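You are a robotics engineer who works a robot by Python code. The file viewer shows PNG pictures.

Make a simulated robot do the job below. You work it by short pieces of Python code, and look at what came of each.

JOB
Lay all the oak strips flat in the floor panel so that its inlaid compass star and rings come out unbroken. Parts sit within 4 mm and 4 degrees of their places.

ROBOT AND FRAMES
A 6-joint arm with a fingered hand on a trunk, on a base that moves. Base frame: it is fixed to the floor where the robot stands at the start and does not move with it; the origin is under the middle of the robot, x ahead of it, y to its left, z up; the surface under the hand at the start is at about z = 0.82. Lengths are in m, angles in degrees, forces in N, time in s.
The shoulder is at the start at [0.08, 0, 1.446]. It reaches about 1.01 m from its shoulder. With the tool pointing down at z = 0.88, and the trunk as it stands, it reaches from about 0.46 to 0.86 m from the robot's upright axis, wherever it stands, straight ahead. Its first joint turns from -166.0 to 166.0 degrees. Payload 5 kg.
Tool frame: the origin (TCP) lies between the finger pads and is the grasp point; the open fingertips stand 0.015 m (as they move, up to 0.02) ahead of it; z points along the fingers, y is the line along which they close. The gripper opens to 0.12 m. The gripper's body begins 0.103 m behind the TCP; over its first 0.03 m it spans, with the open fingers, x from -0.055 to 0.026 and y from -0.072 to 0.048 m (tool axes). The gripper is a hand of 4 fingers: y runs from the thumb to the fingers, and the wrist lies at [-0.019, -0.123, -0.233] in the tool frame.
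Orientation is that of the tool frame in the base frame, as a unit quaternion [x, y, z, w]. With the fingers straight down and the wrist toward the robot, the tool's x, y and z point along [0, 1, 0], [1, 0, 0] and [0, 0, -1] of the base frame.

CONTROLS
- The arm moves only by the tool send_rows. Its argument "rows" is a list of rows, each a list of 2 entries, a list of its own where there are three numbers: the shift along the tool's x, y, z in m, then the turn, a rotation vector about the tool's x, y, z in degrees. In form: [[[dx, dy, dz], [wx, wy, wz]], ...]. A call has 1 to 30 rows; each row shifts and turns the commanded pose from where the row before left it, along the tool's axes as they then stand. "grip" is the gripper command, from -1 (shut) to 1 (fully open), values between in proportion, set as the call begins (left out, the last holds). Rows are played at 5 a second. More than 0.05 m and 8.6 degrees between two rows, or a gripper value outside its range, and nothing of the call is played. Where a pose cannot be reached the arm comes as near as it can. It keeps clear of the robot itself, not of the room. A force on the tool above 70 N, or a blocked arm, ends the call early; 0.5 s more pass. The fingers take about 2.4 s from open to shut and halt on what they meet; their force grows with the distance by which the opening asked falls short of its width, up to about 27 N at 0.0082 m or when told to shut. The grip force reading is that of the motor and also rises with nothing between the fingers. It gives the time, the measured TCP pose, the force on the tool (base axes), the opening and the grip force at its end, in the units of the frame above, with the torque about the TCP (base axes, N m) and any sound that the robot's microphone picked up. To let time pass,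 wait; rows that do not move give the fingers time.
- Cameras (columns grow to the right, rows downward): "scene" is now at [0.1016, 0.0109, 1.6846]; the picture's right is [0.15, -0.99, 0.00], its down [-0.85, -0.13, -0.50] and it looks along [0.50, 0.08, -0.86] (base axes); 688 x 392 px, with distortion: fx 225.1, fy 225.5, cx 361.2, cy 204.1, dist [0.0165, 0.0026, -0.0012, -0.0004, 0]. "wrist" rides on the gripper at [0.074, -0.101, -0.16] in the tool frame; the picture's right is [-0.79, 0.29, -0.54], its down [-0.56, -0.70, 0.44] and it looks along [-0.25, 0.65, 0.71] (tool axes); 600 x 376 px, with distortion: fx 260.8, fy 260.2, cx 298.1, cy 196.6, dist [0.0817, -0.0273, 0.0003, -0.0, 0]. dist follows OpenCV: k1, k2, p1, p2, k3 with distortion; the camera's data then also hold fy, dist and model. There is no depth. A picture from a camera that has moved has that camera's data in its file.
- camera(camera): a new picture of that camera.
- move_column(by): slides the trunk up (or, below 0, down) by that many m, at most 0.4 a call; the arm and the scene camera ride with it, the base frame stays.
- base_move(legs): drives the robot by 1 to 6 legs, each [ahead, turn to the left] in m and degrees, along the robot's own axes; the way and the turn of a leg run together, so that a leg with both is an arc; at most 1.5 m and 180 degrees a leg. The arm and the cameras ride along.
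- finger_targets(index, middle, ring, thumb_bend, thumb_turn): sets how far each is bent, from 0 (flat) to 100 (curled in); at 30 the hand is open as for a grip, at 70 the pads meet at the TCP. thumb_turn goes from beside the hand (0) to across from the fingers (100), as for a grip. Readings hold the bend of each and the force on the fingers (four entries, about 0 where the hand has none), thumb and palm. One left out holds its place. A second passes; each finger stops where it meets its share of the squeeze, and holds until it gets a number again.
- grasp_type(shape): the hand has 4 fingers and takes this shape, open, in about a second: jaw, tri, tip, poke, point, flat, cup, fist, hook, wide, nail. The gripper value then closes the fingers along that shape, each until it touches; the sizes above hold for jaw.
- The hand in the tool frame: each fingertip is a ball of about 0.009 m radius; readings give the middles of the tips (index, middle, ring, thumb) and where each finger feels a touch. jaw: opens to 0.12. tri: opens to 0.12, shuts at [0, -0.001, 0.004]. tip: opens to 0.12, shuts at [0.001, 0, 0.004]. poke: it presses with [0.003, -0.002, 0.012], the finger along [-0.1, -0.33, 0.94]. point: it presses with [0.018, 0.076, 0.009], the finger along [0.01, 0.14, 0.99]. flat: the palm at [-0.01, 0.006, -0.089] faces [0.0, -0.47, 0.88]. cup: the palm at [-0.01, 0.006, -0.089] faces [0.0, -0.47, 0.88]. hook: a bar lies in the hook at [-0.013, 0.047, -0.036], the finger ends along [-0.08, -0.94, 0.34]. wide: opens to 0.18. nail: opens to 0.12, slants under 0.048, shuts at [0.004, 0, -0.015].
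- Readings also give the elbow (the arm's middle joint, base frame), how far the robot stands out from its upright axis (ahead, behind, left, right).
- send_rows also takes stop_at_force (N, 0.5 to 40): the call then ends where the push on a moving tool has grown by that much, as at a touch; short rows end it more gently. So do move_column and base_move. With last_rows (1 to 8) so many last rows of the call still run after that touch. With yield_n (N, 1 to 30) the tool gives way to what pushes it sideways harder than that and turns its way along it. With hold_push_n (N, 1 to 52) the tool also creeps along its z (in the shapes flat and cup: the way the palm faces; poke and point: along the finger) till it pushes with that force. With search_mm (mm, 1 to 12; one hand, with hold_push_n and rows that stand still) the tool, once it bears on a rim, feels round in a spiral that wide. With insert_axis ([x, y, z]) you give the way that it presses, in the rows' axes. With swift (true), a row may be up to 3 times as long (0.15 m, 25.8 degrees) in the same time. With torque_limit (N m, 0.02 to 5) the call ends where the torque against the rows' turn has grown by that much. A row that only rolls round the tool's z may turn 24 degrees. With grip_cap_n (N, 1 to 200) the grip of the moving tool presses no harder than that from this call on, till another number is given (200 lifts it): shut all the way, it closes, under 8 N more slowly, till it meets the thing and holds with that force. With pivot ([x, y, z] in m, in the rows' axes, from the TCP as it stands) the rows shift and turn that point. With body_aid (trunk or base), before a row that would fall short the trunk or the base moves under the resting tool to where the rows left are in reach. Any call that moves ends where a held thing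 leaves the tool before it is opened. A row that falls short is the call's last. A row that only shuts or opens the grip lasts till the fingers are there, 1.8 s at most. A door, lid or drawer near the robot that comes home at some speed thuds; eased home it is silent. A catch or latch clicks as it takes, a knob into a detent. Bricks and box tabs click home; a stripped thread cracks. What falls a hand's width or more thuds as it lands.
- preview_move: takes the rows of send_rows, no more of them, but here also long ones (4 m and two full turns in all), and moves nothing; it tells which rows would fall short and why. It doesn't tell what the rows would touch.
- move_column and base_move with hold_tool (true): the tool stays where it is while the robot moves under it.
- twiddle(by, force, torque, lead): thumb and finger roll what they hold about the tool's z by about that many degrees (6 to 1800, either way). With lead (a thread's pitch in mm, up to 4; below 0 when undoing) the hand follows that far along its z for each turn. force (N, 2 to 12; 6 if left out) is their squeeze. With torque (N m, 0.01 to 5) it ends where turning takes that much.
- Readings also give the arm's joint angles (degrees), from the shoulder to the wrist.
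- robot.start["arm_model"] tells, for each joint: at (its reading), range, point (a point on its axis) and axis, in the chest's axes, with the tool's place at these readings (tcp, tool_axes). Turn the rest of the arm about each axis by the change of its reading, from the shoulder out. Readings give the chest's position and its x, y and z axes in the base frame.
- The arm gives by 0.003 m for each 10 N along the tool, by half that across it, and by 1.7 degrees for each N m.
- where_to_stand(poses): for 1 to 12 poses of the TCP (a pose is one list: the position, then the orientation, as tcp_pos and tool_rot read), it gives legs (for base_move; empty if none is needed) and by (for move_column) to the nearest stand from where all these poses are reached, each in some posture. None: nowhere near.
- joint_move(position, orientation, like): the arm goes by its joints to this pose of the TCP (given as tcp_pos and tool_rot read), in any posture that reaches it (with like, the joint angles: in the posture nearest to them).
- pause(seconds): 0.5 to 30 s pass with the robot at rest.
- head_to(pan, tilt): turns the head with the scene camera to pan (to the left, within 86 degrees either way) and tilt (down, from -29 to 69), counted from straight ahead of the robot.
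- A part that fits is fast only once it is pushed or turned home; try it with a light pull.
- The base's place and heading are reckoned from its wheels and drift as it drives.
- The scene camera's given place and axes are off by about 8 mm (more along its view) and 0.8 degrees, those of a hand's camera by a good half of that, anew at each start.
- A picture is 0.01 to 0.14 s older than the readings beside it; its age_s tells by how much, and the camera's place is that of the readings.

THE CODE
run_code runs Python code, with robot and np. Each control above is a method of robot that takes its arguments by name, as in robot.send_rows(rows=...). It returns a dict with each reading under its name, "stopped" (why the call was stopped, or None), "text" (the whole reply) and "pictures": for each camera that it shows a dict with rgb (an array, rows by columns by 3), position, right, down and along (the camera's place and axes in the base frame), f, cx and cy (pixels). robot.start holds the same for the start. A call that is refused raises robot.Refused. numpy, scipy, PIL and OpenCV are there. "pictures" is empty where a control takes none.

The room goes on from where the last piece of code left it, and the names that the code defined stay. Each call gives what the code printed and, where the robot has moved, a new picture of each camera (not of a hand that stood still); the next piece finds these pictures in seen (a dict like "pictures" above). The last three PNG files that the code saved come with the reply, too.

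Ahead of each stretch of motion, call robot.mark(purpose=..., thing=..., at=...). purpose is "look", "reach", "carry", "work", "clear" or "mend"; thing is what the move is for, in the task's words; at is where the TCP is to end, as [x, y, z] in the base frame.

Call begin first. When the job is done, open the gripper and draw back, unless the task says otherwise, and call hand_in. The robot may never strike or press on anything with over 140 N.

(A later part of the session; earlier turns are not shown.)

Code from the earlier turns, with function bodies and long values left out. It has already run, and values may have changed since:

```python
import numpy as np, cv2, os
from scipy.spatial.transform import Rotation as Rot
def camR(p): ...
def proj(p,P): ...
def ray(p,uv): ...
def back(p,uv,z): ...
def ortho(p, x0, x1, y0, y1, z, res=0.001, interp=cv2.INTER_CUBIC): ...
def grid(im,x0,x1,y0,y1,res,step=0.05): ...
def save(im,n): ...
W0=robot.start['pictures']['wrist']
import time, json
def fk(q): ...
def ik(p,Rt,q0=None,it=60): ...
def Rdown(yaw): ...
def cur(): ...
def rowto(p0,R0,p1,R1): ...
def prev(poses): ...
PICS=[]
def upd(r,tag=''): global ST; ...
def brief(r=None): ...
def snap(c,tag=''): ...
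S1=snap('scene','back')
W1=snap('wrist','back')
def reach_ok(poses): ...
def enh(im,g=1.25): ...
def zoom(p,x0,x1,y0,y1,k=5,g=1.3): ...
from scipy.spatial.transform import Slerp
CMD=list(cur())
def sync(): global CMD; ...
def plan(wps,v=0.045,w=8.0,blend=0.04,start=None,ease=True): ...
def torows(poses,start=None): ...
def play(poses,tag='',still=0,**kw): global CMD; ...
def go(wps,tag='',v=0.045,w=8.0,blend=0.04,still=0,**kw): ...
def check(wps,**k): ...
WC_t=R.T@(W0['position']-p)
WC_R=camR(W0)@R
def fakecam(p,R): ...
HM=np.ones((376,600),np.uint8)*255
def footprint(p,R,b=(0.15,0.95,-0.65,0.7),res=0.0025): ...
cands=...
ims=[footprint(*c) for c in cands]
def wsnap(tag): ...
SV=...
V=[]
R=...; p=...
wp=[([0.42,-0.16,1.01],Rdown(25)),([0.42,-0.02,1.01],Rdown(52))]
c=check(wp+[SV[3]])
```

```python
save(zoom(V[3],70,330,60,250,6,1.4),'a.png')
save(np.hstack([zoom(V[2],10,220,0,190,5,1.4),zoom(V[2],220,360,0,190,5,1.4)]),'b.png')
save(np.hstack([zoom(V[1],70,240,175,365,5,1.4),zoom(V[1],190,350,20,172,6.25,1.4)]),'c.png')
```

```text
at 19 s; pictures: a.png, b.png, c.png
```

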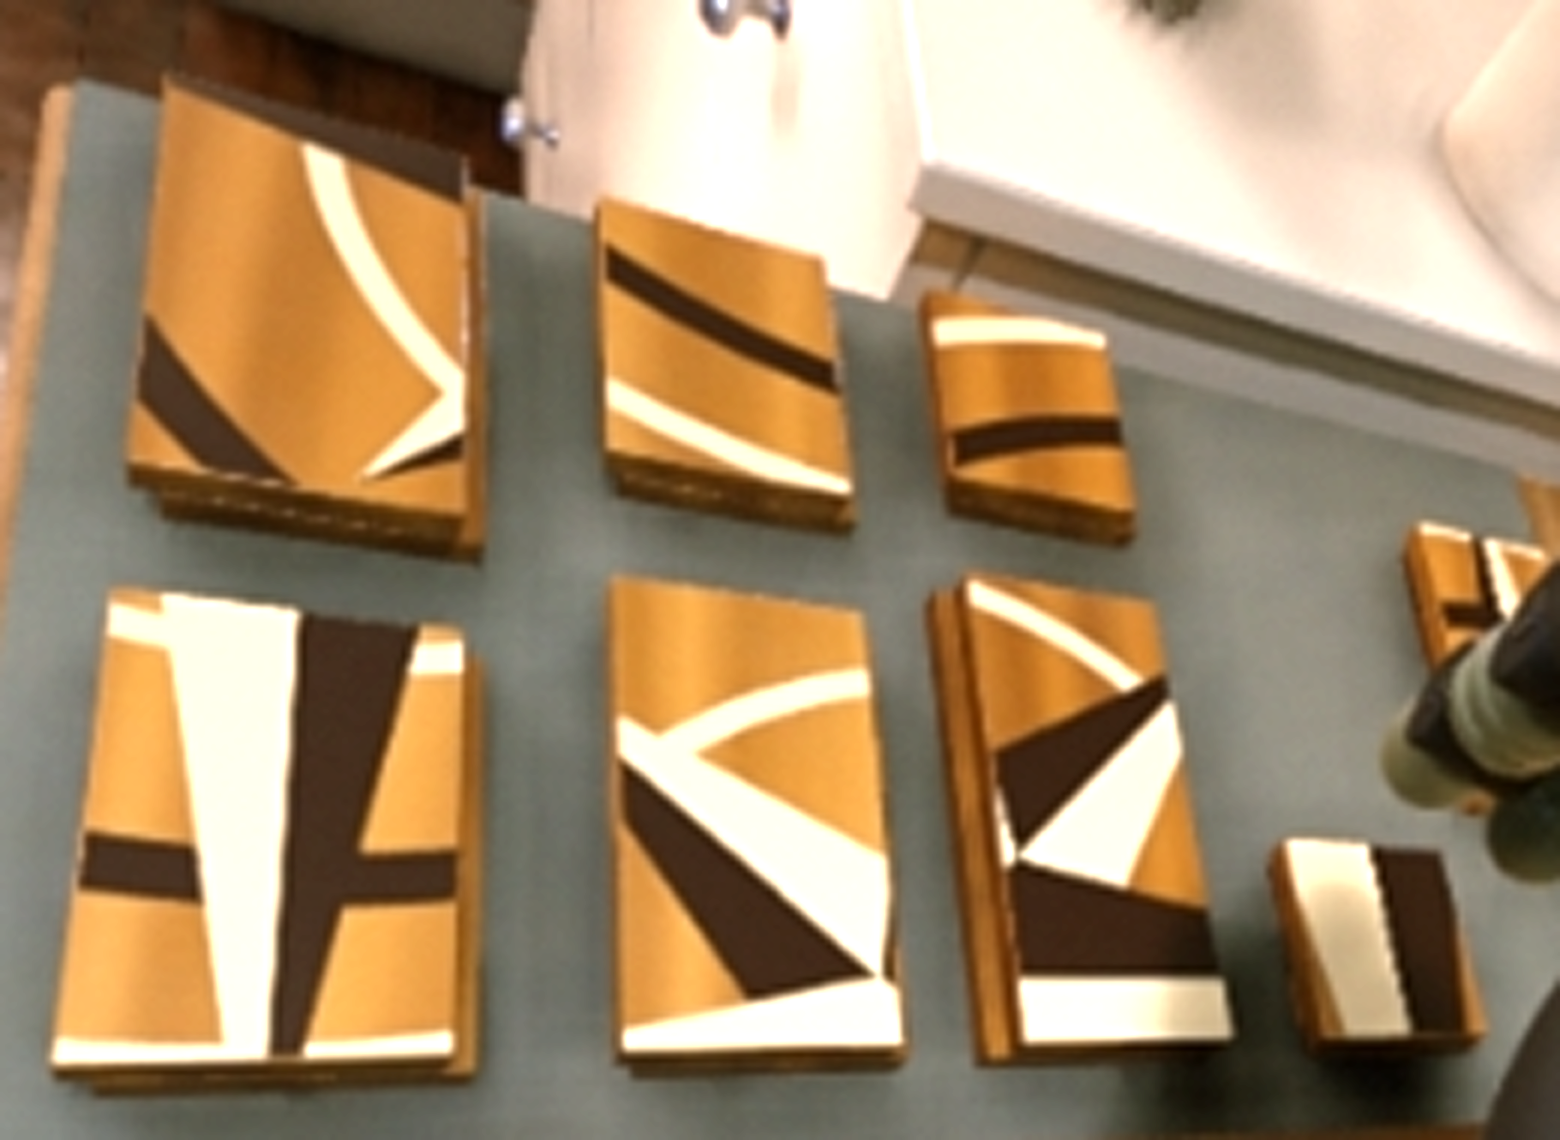

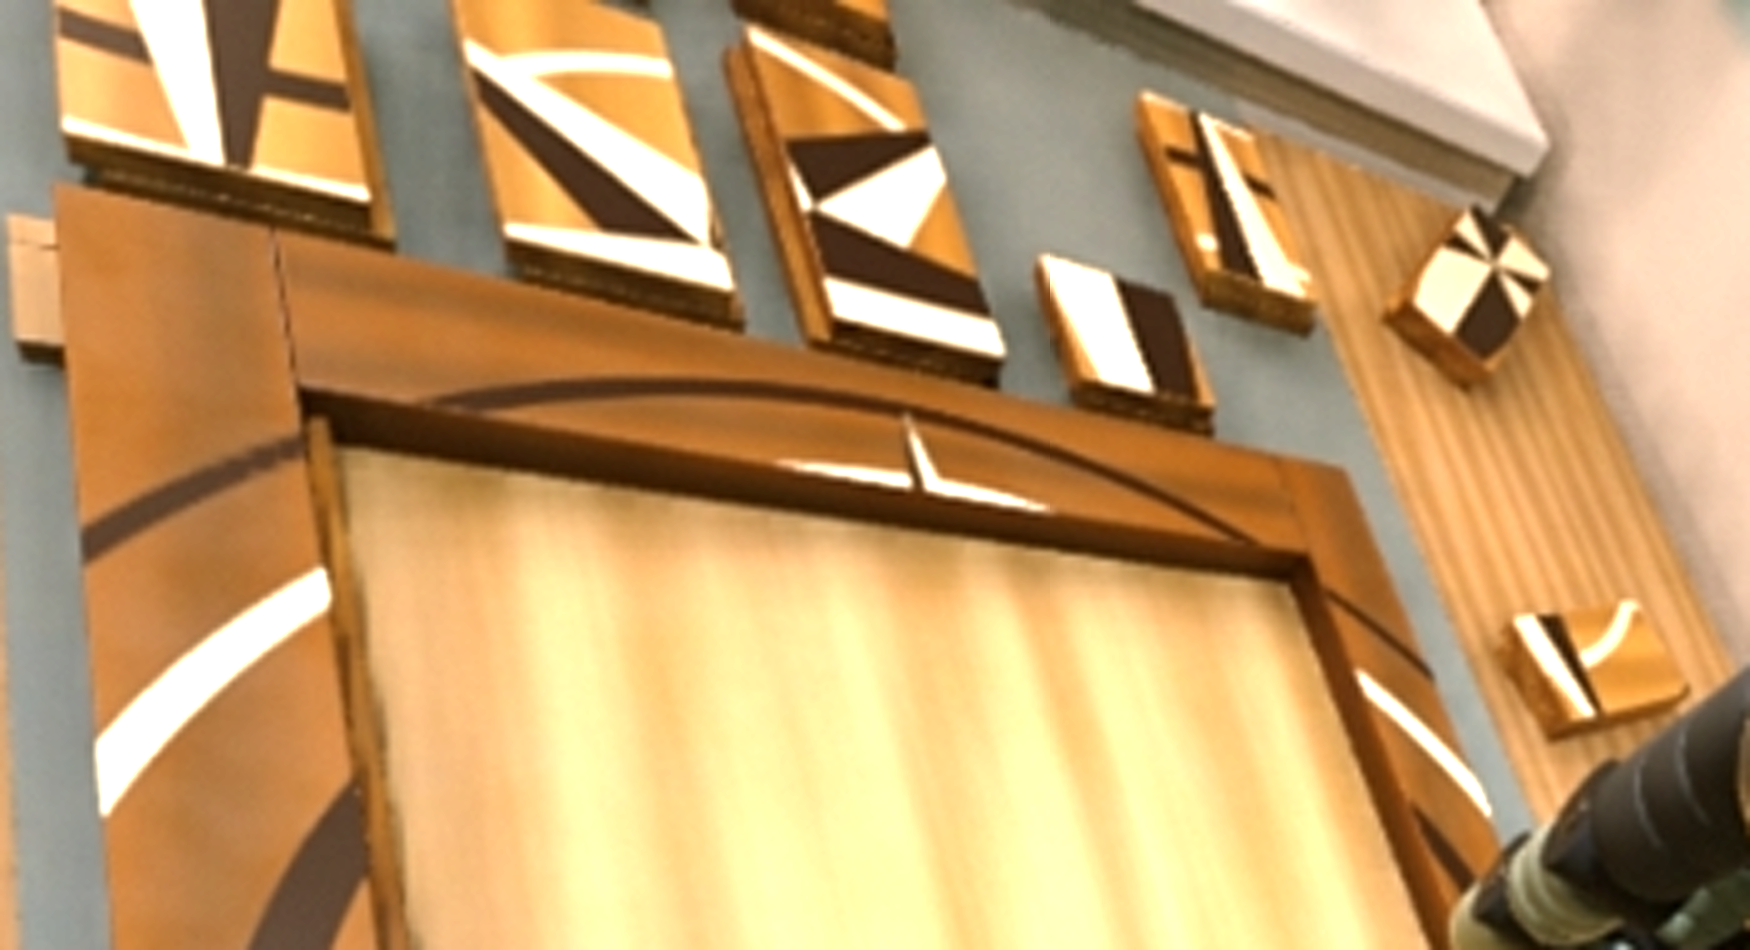

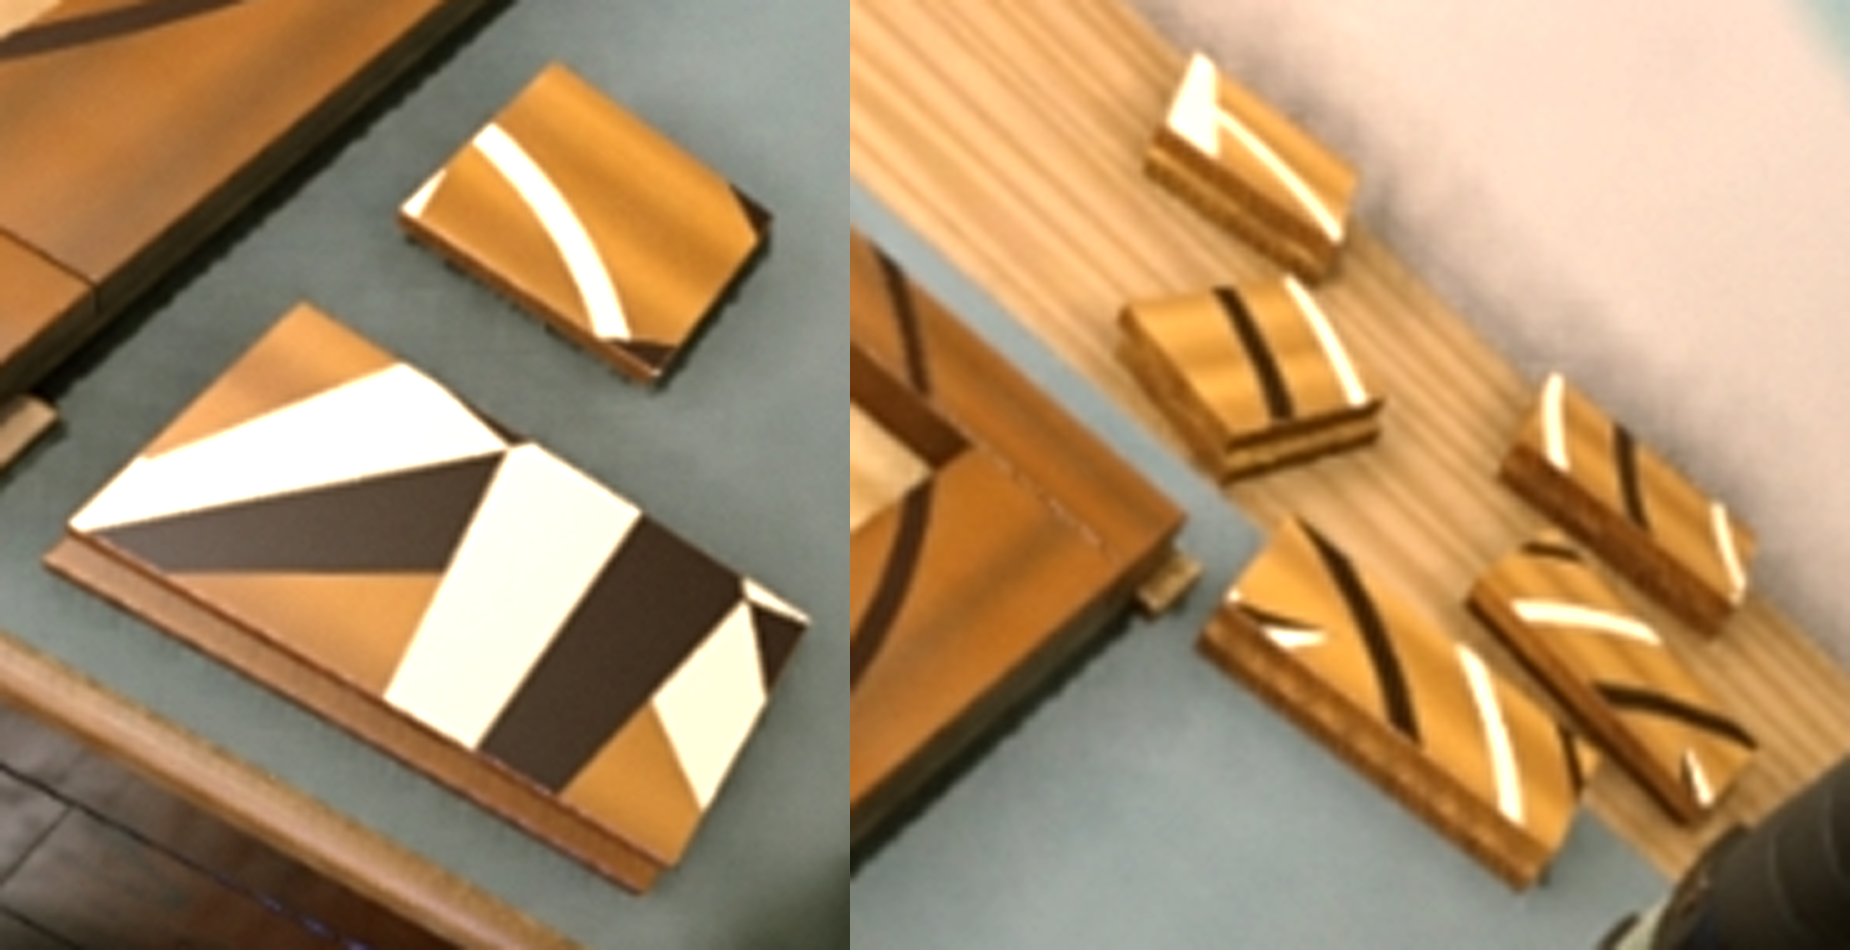

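```python
def masked(p):
    q=dict(p);q['rgb']=p['rgb']*(HM[...,None]>0);return q
b=(0.2,0.68,-0.22,0.40)
ims=[grid(enh(ortho(masked(p),*b,0.845,0.0008)),*b,0.0008) for p in V]
save(np.vstack([np.hstack(ims[:2]),np.hstack(ims[2:])]),'a.png')
```

```text
at 19 s; pictures: a.png
```

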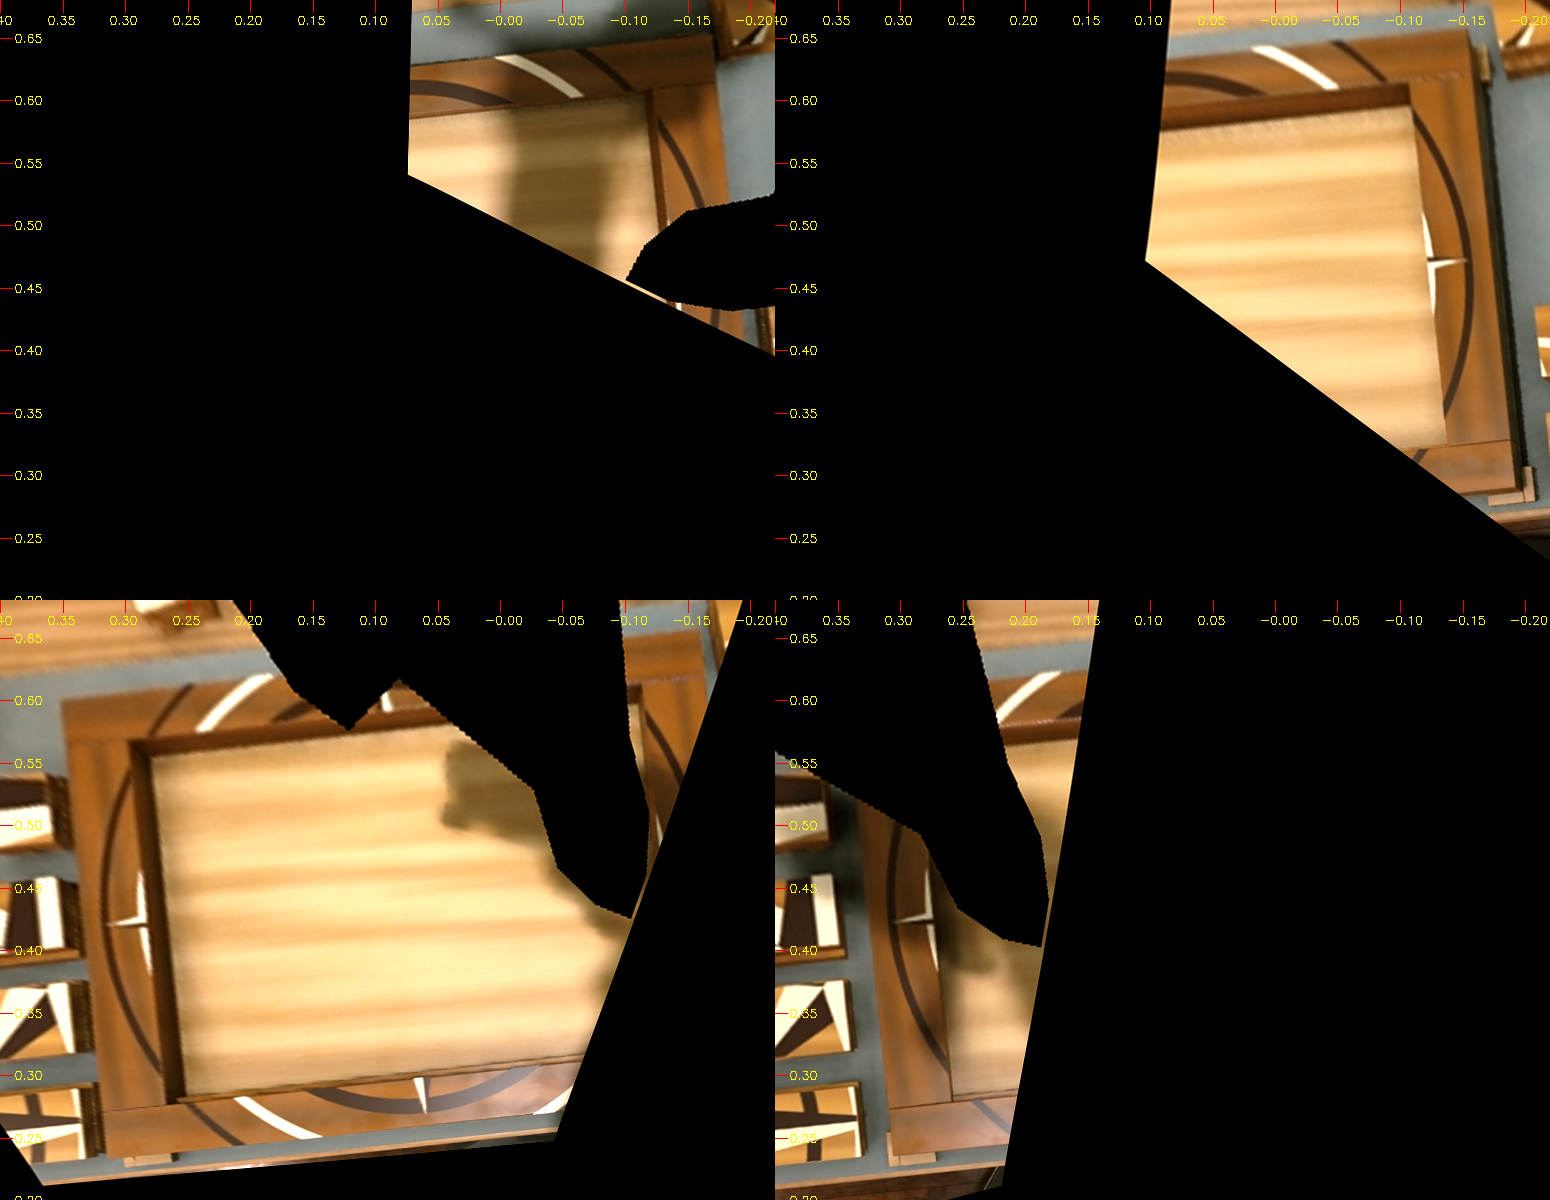

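```python
b=(0.18,0.56,0.30,0.64)
ims=[grid(enh(ortho(masked(p),*b,0.835,0.0004),1.2),*b,0.0004) for p in (V[3],V[2])]
save(np.hstack(ims),'a.png')
b=(0.6,0.94,-0.5,0.04)
im1=grid(enh(ortho(masked(V[0]),*b,0.835,0.0005),1.3),*b,0.0005)
b=(0.22,0.56,-0.4,-0.1)
im2=grid(enh(ortho(masked(V[1]),*b,0.835,0.0005),1.2),*b,0.0005)
save(np.hstack([im1[:680],im2[:680]]),'b.png')
```

```text
at 19 s; pictures: a.png, b.png
```

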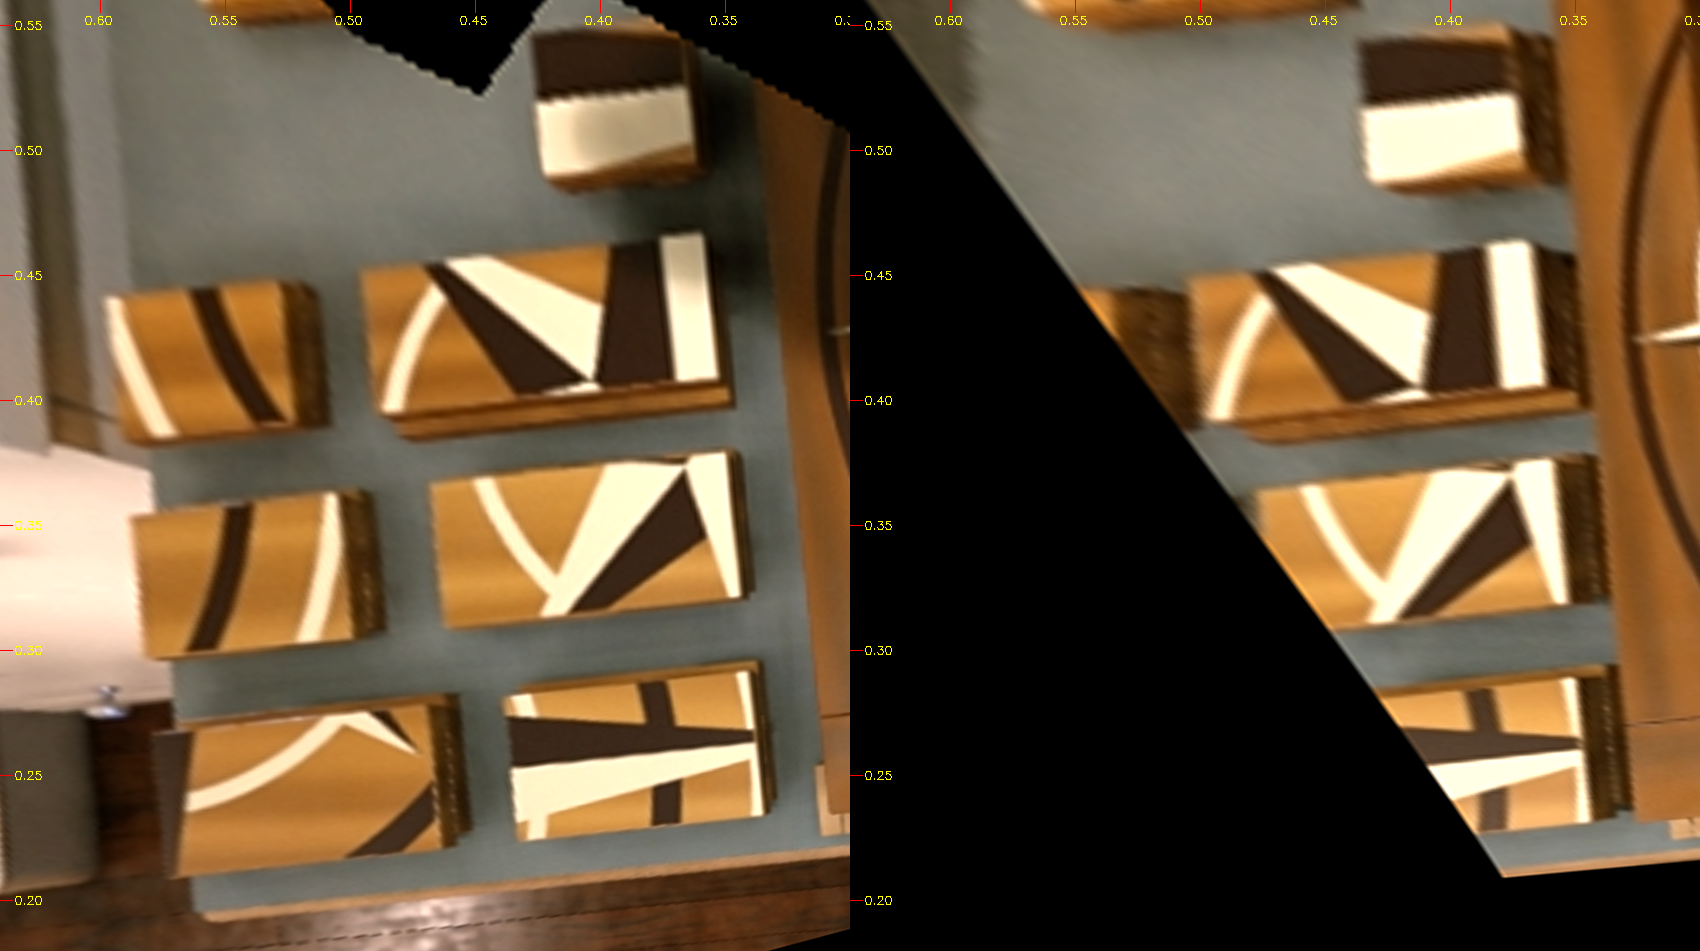

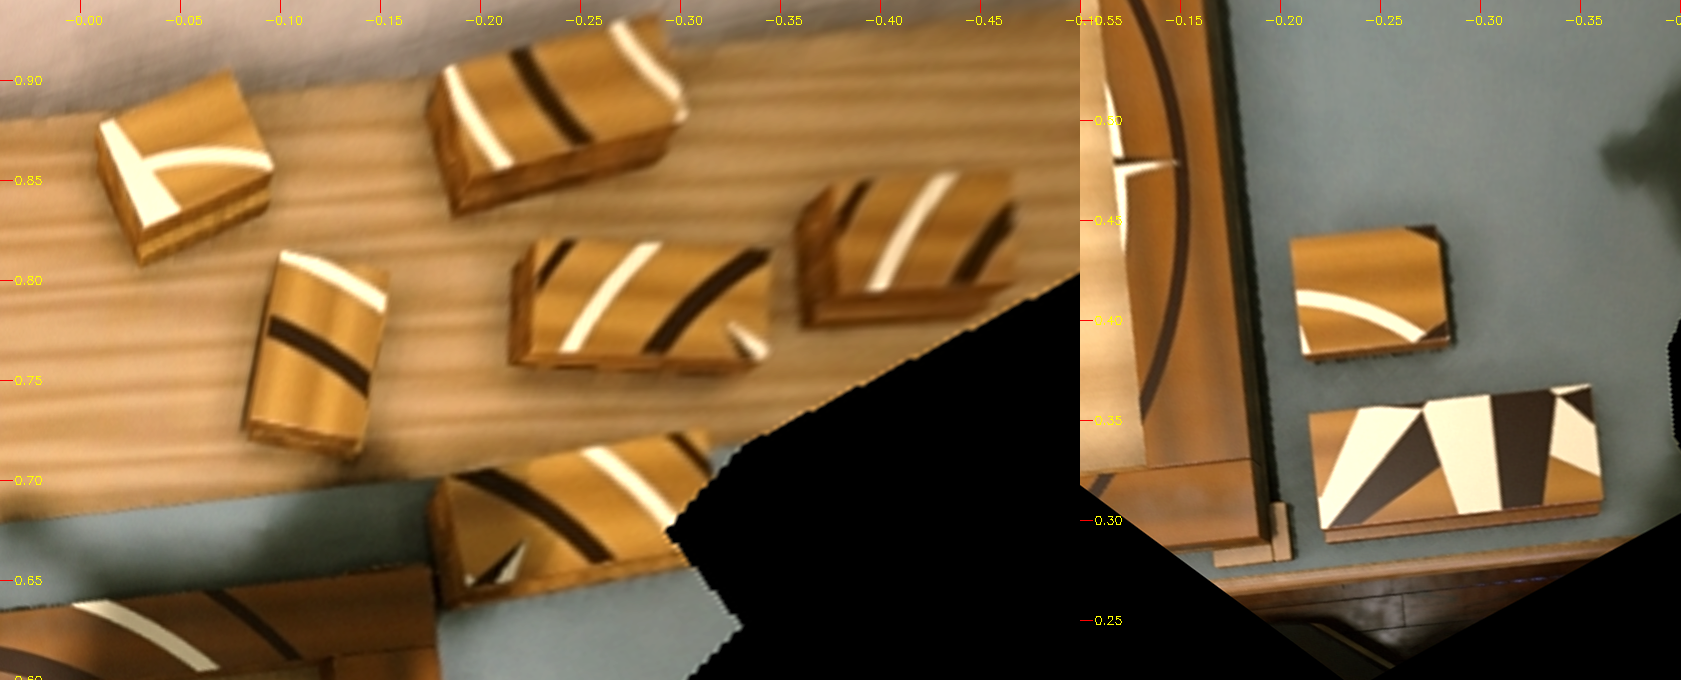

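```python
for p in PICS:
    if p['cam']=='wrist':
        pp,R=np.array(p['st']['tcp_pos']),Rot.from_quat(p['st']['tool_rot']).as_matrix()
        print(p['tag'],np.round(R.T@(p['position']-pp),4),np.round(np.degrees(Rot.from_matrix((camR(p)@R).T@WC_R).as_rotvec()),2),p['st']['chest position'],p['st']['stands out'])
G=dict(r1a=.104,r1b=.112,r2a=.158,r2b=.170,r3a=.198,r3b=.208,r4a=.231,r4b=.239,LE=.232,LN=.176,vu=.033,vv=.031,LD=.142,rD=.050,
       W=.057,pitch=.058,A=.2015,B=.145,zs=.836,zm=.838,zf=.850,px=.447,py=.078,pth=4.8)
def lab(u,v,G=G):
    r=np.hypot(u,v);L=np.zeros(r.shape,np.uint8)
    for k,c in((1,1),(2,2),(3,1),(4,2)): L[(r>G['r%da'%k])&(r<G['r%db'%k])]=c
    au,av=np.abs(u),np.abs(v)
    a=(au+av)/2**.5;b=(av-au)/2**.5;h=G['rD']/2**.5
    m=(np.abs(b)<h*(G['LD']-a)/(G['LD']-h))
    ccw=(b*np.sign(u*v))>0
    L[m]=np.where(ccw,2,1)[m]
    ew=av*G['vu']<au*G['vv']
    m=ew&(av<G['vv']*(G['LE']-au)/(G['LE']-G['vu']));L[m]=np.where(u*v>0,2,1)[m]
    m=(~ew)&(au<G['vu']*(G['LN']-av)/(G['LN']-G['vv']));L[m]=np.where(u*v<0,2,1)[m]
    return L
# name: x,y,theta(ledge direction),row(0..4),u0,u1,on mat
SP=dict(R6=[.685,-.25,188,0,-.2,-.075],R1=[.855,-.05,200,0,-.075,.002],L1=[.245,.521,5,0,.002,.109],R5=[.82,-.42,183,0,.109,.2],
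 L5=[.415,.56,5,1,-.2,-.132],L4=[.344,.406,5,1,-.132,-.016],L6=[.43,.425,185,1,-.016,.113],L3=[.33,.543,5,1,.113,.2],
 L8=[.595,.512,5,2,-.2,-.095],C=[.755,.54,141,2,-.095,.042],L7=[.518,.394,5,2,.042,.103],L2=[.258,.385,5,2,.103,.2],
 R3=[.765,-.12,-100,3,-.2,-.11],R8=[.46,-.51,135,3,-.11,-.05],R10=[.332,-.288,185,3,-.05,.09],R2=[.88,-.238,193,3,.09,.2],
 R4=[.792,-.284,-1,4,-.2,-.083],F1=[.742,.285,-73,4,-.083,.012],R9=[.415,-.245,5,4,.012,.085],R7=[.585,-.475,90,4,.085,.2])
MAT={'L1','L2','L3','L4','L5','L6','L7','L8','R9','R10'}
def Robj(th):
    c,s=np.cos(np.radians(th)),np.sin(np.radians(th))
    return np.array([[s,c,0],[-c,s,0],[0,0,1.]])   # columns u,v,w
def sample(p,P,img=None):
    uv=proj(p,P).astype(np.float32)
    return cv2.remap(p['rgb'] if img is None else img,uv[...,0],uv[...,1],cv2.INTER_CUBIC)
for p in PICS:
    p['mask']=HM if p['cam']=='wrist' else np.ones(p['rgb'].shape[:2],np.uint8)*255
SC=[p for p in PICS if p['cam']=='scene'];print([p['tag'] for p in SC])
COL=np.array([[190,135,60],[250,240,210],[55,38,30]],np.uint8)
def fit0(p,n,pose,z):
    x,y,th=pose;_,_,_,row,u0,u1=SP[n];res=0.001
    us=np.arange(u0+.002,u1-.002,res);vs=np.arange(-.026,.026,res)
    U,Vv=np.meshgrid(us,vs);T=np.array([.55,1,0],np.float32)[lab(U,Vv+(row-2)*G['pitch'])]
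    T=cv2.GaussianBlur(T,(0,0),1.2);best=(-1,)
    m=18
    uu=(np.arange(len(us)+2*m)-m)*res+us[0]-(u0+u1)/2;vv=(np.arange(len(vs)+2*m)-m)*res+vs[0]
    U,Vv=np.meshgrid(uu,vv)
    for d in np.arange(-8,8.1,1):
        R=Robj(th+d);P=np.array([x,y,z])+U[...,None]*R[:,0]+Vv[...,None]*R[:,1]
        I=sample(p,P).astype(np.float32).mean(-1)
        c=cv2.matchTemplate(I,T,cv2.TM_CCOEFF_NORMED);j,i=np.unravel_index(c.argmax(),c.shape)
        if c.max()>best[0]:
            q=np.array([x,y,z])+(i-m)*res*R[:,0]+(j-m)*res*R[:,1];best=(c.max(),q[0],q[1],th+d)
    return best
VIEW=dict(L1=V[3],L2=V[3],L3=V[3],L4=V[3],L5=V[3],L6=V[3],L7=V[3],L8=V[2],C=V[2],F1=W0,R1=V[0],R2=V[0],R3=V[0],R4=V[0],R5=V[0],R6=V[1],R7=SC[-1],R8=SC[-1],R9=V[1],R10=V[1])
res=.0004
U,Vv=np.meshgrid(np.arange(-.26,.26,res),np.arange(.19,-.19,-res))
model=COL[lab(U,Vv)];mos=model//2
for n,s in SP.items():
    p=VIEW[n];b=fit0(p,n,s[:3],.837);print(n,np.round(b,3));s[:3]=b[1:]
    vc=(s[3]-2)*G['pitch'];m=(U>s[4])&(U<s[5])&(np.abs(Vv-vc)<.0285);R=Robj(s[2])
    P=np.array([s[0],s[1],.837])+(U-(s[4]+s[5])/2)[...,None]*R[:,0]+(Vv-vc)[...,None]*R[:,1]
    mos[m]=enh(sample(p,P),1.15)[m]
save(mos,'a.png')
```

```text
start [ 0.0734 -0.1004 -0.1587] [ 0. -0.  0.] [0.001, -0.0013, 1.4463] [0.792, 0.296, 0.338, 0.338]
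back [ 0.0755 -0.1009 -0.1586] [-0.06  0.05  0.12] [-0.0372, 0.0002, 1.4457] [0.792, 0.296, 0.338, 0.338]
survey0 [ 0.074  -0.0997 -0.1604] [-0.19  0.06  0.09] [-0.0371, 0.0004, 1.4457] [0.645, 0.296, 0.338, 0.338]
survey1 [ 0.0737 -0.0995 -0.1589] [ 0.08 -0.05  0.15] [-0.0371, 0.0003, 1.4457] [0.491, 0.296, 0.338, 0.439]
survey2 [ 0.0735 -0.101  -0.1595] [ 0.11 -0.01  0.14] [-0.0373, -0.0002, 1.4457] [0.545, 0.296, 0.338, 0.338]
survey3 [ 0.0738 -0.0998 -0.1595] [-0.    0.05  0.19] [-0.0372, 0.0001, 1.4457] [0.498, 0.296, 0.351, 0.338]
['start', 'back', 'right', 'left', 'survey0', 'survey1', 'survey3']
R6 [  0.927   0.693  -0.235 190.   ]
R1 [ 9.25e-01  8.73e-01 -5.00e-02  2.07e+02]
L1 [0.822 0.233 0.525 7.   ]
R5 [  0.896   0.822  -0.421 186.   ]
L5 [0.947 0.418 0.559 4.   ]
L4 [0.875 0.341 0.405 7.   ]
L6 [  0.89   0.43   0.42 186.  ]
L3 [0.904 0.333 0.543 7.   ]
L8 [0.962 0.588 0.517 5.   ]
C [  0.969   0.743   0.535 144.   ]
L7 [0.949 0.522 0.393 5.   ]
L2 [0.957 0.258 0.385 6.   ]
R3 [  0.922   0.765  -0.118 -99.   ]
R8 [  0.899   0.461  -0.51  127.   ]
R10 [  0.959   0.331  -0.287 186.   ]
R2 [  0.783   0.89   -0.239 189.   ]
R4 [ 0.909  0.789 -0.283  0.   ]
F1 [  0.877   0.745   0.28  -73.   ]
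R9 [ 0.852  0.421 -0.247  3.   ]
R7 [ 0.844  0.587 -0.477 87.   ]
at 19 s; pictures: a.png
```

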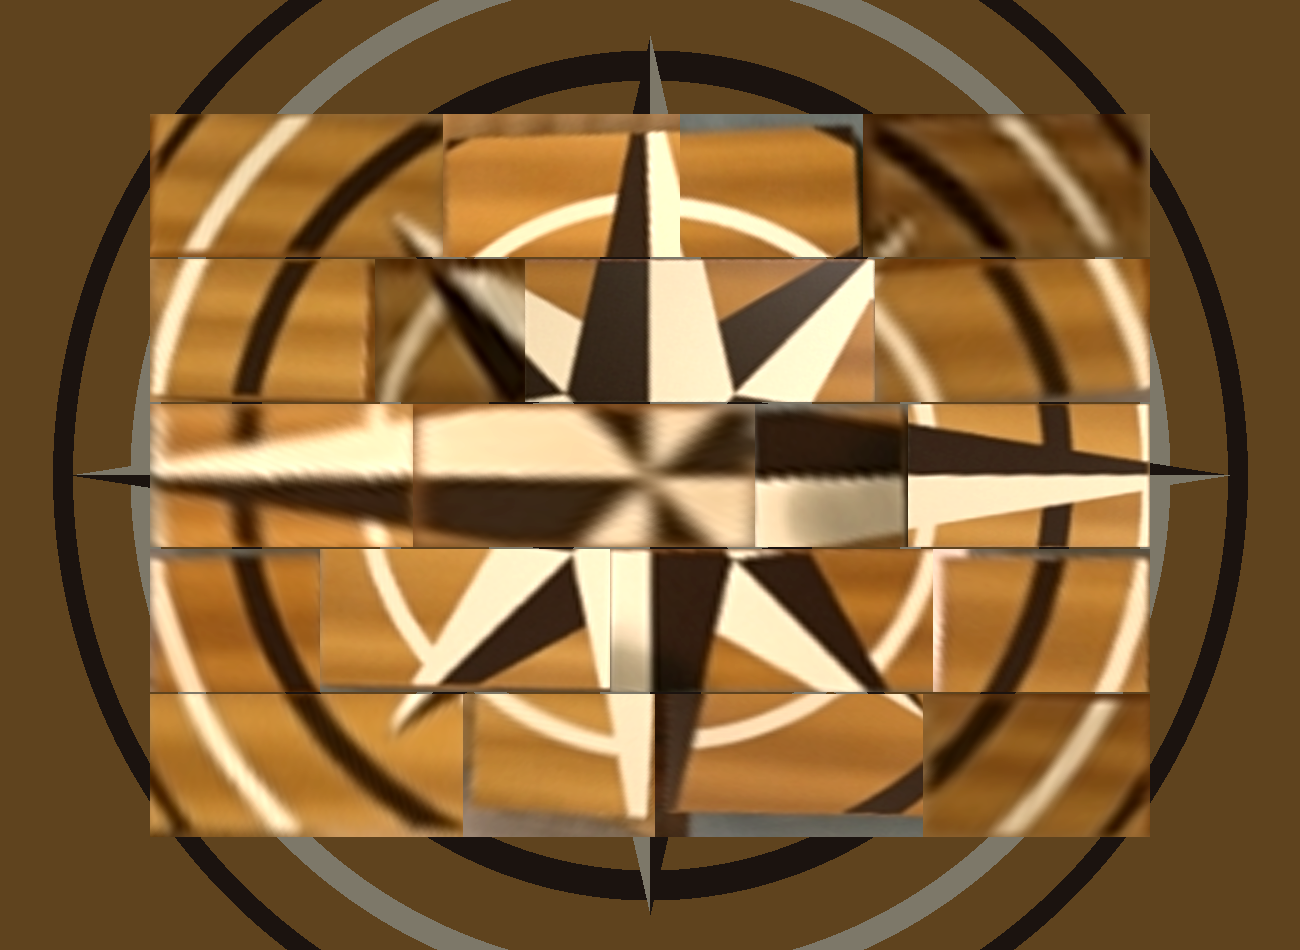

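```python
from scipy.optimize import least_squares
from scipy.ndimage import map_coordinates, gaussian_filter1d
def segs(G):
    S=[];d=G['LD']/2**.5
    for su in(1,-1):
        for sv in(1,-1):
            val=(su*G['vu'],sv*G['vv']);tip=(su*d,sv*d)
            S+=[(val,(su*G['LE'],0)),(val,(0,sv*G['LN'])),((0,0),val),(val,tip),((su*G['rD'],0),tip),((0,sv*G['rD']),tip)]
        S+=[((0,0),(su*G['LE'],0)),((0,0),(0,su*G['LN']))]
    return np.array(S,float)
RN=['r1a','r1b','r2a','r2b','r3a','r3b','r4a','r4b']
def curve(G,cid,t):
    S=segs(G);out=np.zeros((len(cid),2));m=cid<8
    r=np.array([G[k] for k in RN])[cid[m]]
    out[m]=np.c_[r*np.cos(t[m]),r*np.sin(t[m])]
    s=S[cid[~m]-8];out[~m]=s[:,0]+(s[:,1]-s[:,0])*t[~m,None]
    return out
LUM=np.array([.5,1,0])
def pattern_edges(G,step=0.002):
    cid=[];t=[]
    for i,k in enumerate(RN):
        a=np.arange(0,2*np.pi,step/G[k]);cid+=[i]*len(a);t+=list(a)
    for i,s in enumerate(segs(G)):
        n=int(np.linalg.norm(s[1]-s[0])/step);cid+=[8+i]*n;t+=list((np.arange(n)+.5)/n)
    cid=np.array(cid);t=np.array(t);q=curve(G,cid,t);T=curve(G,cid,t+1e-4)-q;T/=np.linalg.norm(T,axis=1)[:,None]
    N=np.c_[-T[:,1],T[:,0]]
    la=lab(*(q-N*2e-4).T,G);lb=lab(*(q+N*2e-4).T,G)
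    ok=la!=lb
    for dn in (0.001,0.0022):
      for dt in(-.0015,0,.0015):
        ok&=(lab(*(q-N*dn+T*dt).T,G)==la)&(lab(*(q+N*dn+T*dt).T,G)==lb)
    return dict(cid=cid[ok],t=t[ok],q=q[ok],T=T[ok],N=N[ok],la=la[ok],lb=lb[ok])
def prep(p):
    if 'lab' not in p:
        f=cv2.GaussianBlur(p['rgb'].astype(np.float32),(0,0),0.5)
        p['lab']=f
    return p['lab']
def find_edges(p,uv,n,pol,rng):
    """subpixel edge along n (image normal); pol=+1/-1 luminance polarity, 0 any colour edge"""
    f=prep(p);s=np.arange(-rng-1.5,rng+1.51,0.25)
    tt=np.c_[-n[:,1],n[:,0]];prof=0
    for o in(-0.7,0,0.7):
        X=(uv[:,None,:]+s[None,:,None]*n[:,None,:]+o*tt[:,None,:]).astype(np.float32)
        prof=prof+cv2.remap(f,X[...,0],X[...,1],cv2.INTER_CUBIC)/3
    g=gaussian_filter1d(prof,1.5,axis=1,order=1)*4
    sc=np.where(pol[:,None]!=0,g.mean(-1)*pol[:,None],np.linalg.norm(g,axis=-1)/1.5)
    w=np.exp(-0.5*(s/(rng*0.9))**2)
    pk=np.zeros_like(sc,bool);pk[:,1:-1]=(sc[:,1:-1]>sc[:,:-2])&(sc[:,1:-1]>=sc[:,2:]);pk&=np.abs(s)<=rng
    i=np.where(pk,sc*w,-1).argmax(1);i=np.clip(i,1,len(s)-2);k=np.arange(len(i))
    a,b,c=sc[k,i-1],sc[k,i],sc[k,i+1]
    off=s[i]+0.25*0.5*(a-c)/np.minimum(a-2*b+c,-1e-6)
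    return off,np.where(pk[k,i],b,0)
def cam_corr(p,m,e=np.zeros(6)):
    """m: mount error (camera axes: rotvec deg, shift mm); e: this view's error (base axes)"""
    R=camR(p);q=dict(p)
    Rn=Rot.from_rotvec(np.radians(m[:3])).as_matrix().T@R@Rot.from_rotvec(np.radians(e[:3])).as_matrix().T
    q.update(position=p['position']+R.T@np.asarray(m[3:])*1e-3+np.asarray(e[3:])*1e-3,right=Rn[0],down=Rn[1],along=Rn[2]);return q
def inmask(p,uv):
    h,w=p['mask'].shape;ok=(uv[:,0]>4)&(uv[:,0]<w-5)&(uv[:,1]>4)&(uv[:,1]<h-5)
    ii=np.clip(uv.round().astype(int),0,[w-1,h-1]);return ok&(p['mask'][ii[:,1],ii[:,0]]>0)
# scene masks
def smask(polys):
    m=np.ones((392,688),np.uint8)*255
    for q in polys: cv2.fillPoly(m,[np.array(q)],0)
    return m
body0=[(0,392),(0,360),(240,295),(290,262),(330,236),(375,228),(420,236),(470,270),(520,325),(625,392)]
arm0=[(305,85),(372,85),(372,205),(384,240),(328,240),(334,130),(305,130)]
body1=[(150,392),(230,335),(270,295),(305,268),(350,258),(400,262),(440,290),(500,345),(570,392)]
SC[0]['mask']=smask([body0,arm0]);SC[1]['mask']=smask([body0,arm0])
SC[5]['mask']=smask([body1,[(440,290),(460,250),(445,225),(470,215),(580,230),(580,290),(490,330)]])
SC[6]['mask']=smask([body1,[(245,215),(275,200),(305,192),(322,220),(338,268),(295,290),(285,262),(260,262)]])
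VW=[W0,W1]+V+[SC[0],SC[1],SC[5],SC[6]]
for p in VW: prep(p)
G.update(FW=.055,FV=.040,bw=0.2,bs=0.2)
X=dict(G)
for n,s in SP.items():
    for k,v in zip(('x','y','th','u0','u1'),(s[0],s[1],s[2],s[4],s[5])): X[n+'.'+k]=float(v)
for c in('wrist','scene'):
    for i in range(6): X['%s%d'%(c,i)]=0.
for j in range(len(VW)):
    for i in range(6): X['e%d_%d'%(j,i)]=0.
UC={n:(s[4]+s[5])/2 for n,s in SP.items()}  # pattern u of each strip's reference point
def objpose(X,n):
    if n=='P': return np.array([X['px'],X['py'],X['zf']]),Robj(X['pth']),np.zeros(2)
    return np.array([X[n+'.x'],X[n+'.y'],X['zm'] if n in MAT else X['zs']]),Robj(X[n+'.th']),np.array([UC[n],(SP[n][3]-2)*X['pitch']])
def rects(X,n):
    if n=='P': return [(-X['A'],X['A'],-X['B'],X['B']),(-X['A']-X['FW'],X['A']+X['FW'],-X['B']-X['FV'],X['B']+X['FV'])]
    vc=(SP[n][3]-2)*X['pitch'];return [(X[n+'.u0'],X[n+'.u1'],vc-X['W']/2,vc+X['W']/2)]
def outl(X,n,sid,t):
    S=[]
    for a,b,c,d in rects(X,n): S+=[((a,c),(b,c)),((b,c),(b,d)),((b,d),(a,d)),((a,d),(a,c))]
    s=np.array(S)[sid];return s[:,0]+(s[:,1]-s[:,0])*t[:,None]
def inside(r,q,m): return (q[:,0]>r[0]+m)&(q[:,0]<r[1]-m)&(q[:,1]>r[2]+m)&(q[:,1]<r[3]-m)
def vcam(X,j): 
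    p=VW[j];return cam_corr(p,[X['%s%d'%(p['cam'],i)] for i in range(6)],np.array([X['e%d_%d'%(j,i)] for i in range(6)]))
def to3(X,n,q):
    o,R,c=objpose(X,n);return o+(q-c)@R[:,:2].T
def observe(X,rng,use_outline=True):
    E=pattern_edges(X);OB=[]
    for j,p in enumerate(VW):
        c=vcam(X,j)
        for n in ['P']+list(SP):
            r=rects(X,n)
            m=(inside(r[1],E['q'],.002)&~inside(r[0],E['q'],-.002)) if n=='P' else inside(r[0],E['q'],.002)
            sid=[];t=[]
            if use_outline:
              for i in range(4*len(r)):
                a=outl(X,n,np.array([i,i]),np.array([0,1.]));k=int(np.linalg.norm(a[1]-a[0])/.003);sid+=[i]*(k-2);t+=list((np.arange(1,k-1)+.5)/k)
            sid=np.array(sid,int);t=np.array(t)
            qo=outl(X,n,sid,t);To=outl(X,n,sid,t+1e-3)-qo;To/=np.linalg.norm(To,axis=1)[:,None]
            q=np.r_[E['q'][m],qo];T=np.r_[E['T'][m],To];N=np.c_[-T[:,1],T[:,0]]
            pol=np.r_[np.sign(LUM[E['lb'][m]]-LUM[E['la'][m]]),np.zeros(len(qo))]
            uv=proj(c,to3(X,n,q));ok=inmask(p,uv)
            if ok.sum()<15: continue
            dt=proj(c,to3(X,n,q+T*1e-3))-uv;dn=proj(c,to3(X,n,q+N*1e-3))-uv
            ln=np.maximum(np.linalg.norm(dt,axis=1),1e-9);nn=np.c_[-dt[:,1],dt[:,0]]/ln[:,None];nn*=np.sign((nn*dn).sum(1))[:,None]
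            off,st=find_edges(p,uv,nn,pol,rng);ok&=st>np.where(pol!=0,5,7)
            w=np.sqrt(np.minimum(ln*2/2.0,1))*np.where(pol!=0,1,0.5)*(1 if p['cam']=='wrist' else 0.6)
            k=m.sum()
            OB.append(dict(j=j,n=n,cid=E['cid'][m][ok[:k]],t=E['t'][m][ok[:k]],sid=sid[ok[k:]],to=t[ok[k:]],uv=(uv+off[:,None]*nn)[ok],nn=nn[ok],pol=pol[ok],w=w[ok]))
    return OB
def obres(X,o,c):
    q=np.r_[curve(X,o['cid'],o['t']),outl(X,o['n'],o['sid'],o['to'])]
    return ((proj(c,to3(X,o['n'],q))-o['uv'])*o['nn']).sum(1)-o['pol']*X['bw' if c['cam']=='wrist' else 'bs']
def solve(X,OB,free,prior,iters=3,sig=0.5):
    X=dict(X)
    for it in range(iters):
        cams=[vcam(X,j) for j in range(len(VW))]
        r0=[obres(X,o,cams[o['j']]) for o in OB];ix=np.cumsum([0]+[len(r) for r in r0]);r=np.concatenate(r0)
        J=np.zeros((len(r),len(free)))
        for i,k in enumerate(free):
            Y=dict(X);h=1e-5;Y[k]+=h;cs=cams;sel=range(len(OB))
            if '.' in k: sel=[a for a in sel if OB[a]['n']==k.split('.')[0]]
            elif k[0]=='e': j=int(k[1:].split('_')[0]);sel=[a for a in sel if OB[a]['j']==j];cs={j:vcam(Y,j)}
            elif k[:5] in('wrist','scene'): cs=[vcam(Y,j) for j in range(len(VW))]
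            for a in sel: J[ix[a]:ix[a+1],i]=(obres(Y,OB[a],cs[OB[a]['j']])-r0[a])/h
        w=np.concatenate([o['w'] for o in OB])/np.sqrt(1+(r/sig)**2)/0.8
        Pw=np.array([1/prior[k][1] for k in free]);pr=np.array([X[k]-prior[k][0] for k in free])
        H=(J*w[:,None]).T@(J*w[:,None])+np.diag(Pw**2);d=-np.linalg.solve(H,J.T@(r*w*w)+pr*Pw**2)
        for k,v in zip(free,d): X[k]+=v
    return X,dict(zip(free,np.sqrt(np.diag(np.linalg.inv(H))))),r
prior={}
for k,v in X.items():
    if k[0]=='e': 
        j=int(k[1:].split('_')[0]);s=(0.12,0.7)[int(k[-1])>2]
        if VW[j]['tag']=='start' and k[-1] in '234': s*=3
    elif k[:5]=='wrist': s=(0.5,4)[int(k[-1])>2]
    elif k[:5]=='scene': s=(0.9,8)[int(k[-1])>2]
    elif k.endswith('th'): s=5
    elif k in('bw','bs'): s=0.3
    else: s=0.01
    prior[k]=(v,s)
t0=time.time()
posek=[k for k in X if k[0]=='e' or k[:5] in('wrist','scene') or k.split('.')[-1] in('x','y','th') or k in('px','py','pth','zs','zm','zf')]
for it,(rng,ol,fr) in enumerate([(6,0,posek),(5,0,posek),(4,1,list(X)),(3,1,list(X)),(2.5,1,list(X))]):
    OB=observe(X,rng,ol);X,SD,r=solve(X,OB,fr,prior,2,sig=rng/4)
    print(it,len(r),np.median(np.abs(r)).round(3),round(time.time()-t0))
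print({k:round(v,4) for k,v in X.items() if '.' not in k and k[0]!='e'})
```

```text
0 17694 0.429 6
1 17874 0.316 12
2 31296 0.266 23
3 31788 0.156 35
4 32147 0.131 46
{'r1a': np.float64(0.1114), 'r1b': np.float64(0.1181), 'r2a': np.float64(0.1584), 'r2b': np.float64(0.1703), 'r3a': np.float64(0.1974), 'r3b': np.float64(0.2049), 'r4a': np.float64(0.2283), 'r4b': np.float64(0.2352), 'LE': np.float64(0.2323), 'LN': np.float64(0.1717), 'vu': np.float64(0.0327), 'vv': np.float64(0.0325), 'LD': np.float64(0.1505), 'rD': np.float64(0.0458), 'W': np.float64(0.0558), 'pitch': np.float64(0.0571), 'A': np.float64(0.2003), 'B': np.float64(0.1422), 'zs': np.float64(0.8345), 'zm': np.float64(0.8459), 'zf': np.float64(0.8551), 'px': np.float64(0.4408), 'py': np.float64(0.0701), 'pth': np.float64(5.8539), 'FW': np.float64(0.0495), 'FV': np.float64(0.0375), 'bw': np.float64(0.1849), 'bs': np.float64(0.085), 'wrist0': np.float64(0.0311), 'wrist1': np.float64(0.3106), 'wrist2': np.float64(0.1946), 'wrist3': np.float64(-1.7638), 'wrist4': np.float64(3.7376), 'wrist5': np.float64(-1.1727), 'scene0': np.float64(0.3726), 'scene1': np.float64(0.5682), 'scene2': np.float64(-0.8016), 'scene3': np.float64(-3.7108), 'scene4': np.float64(8.3291), 'scene5': np.float64(-6.3272)}
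at 19 s; pictures: none, as the robot has not moved
```

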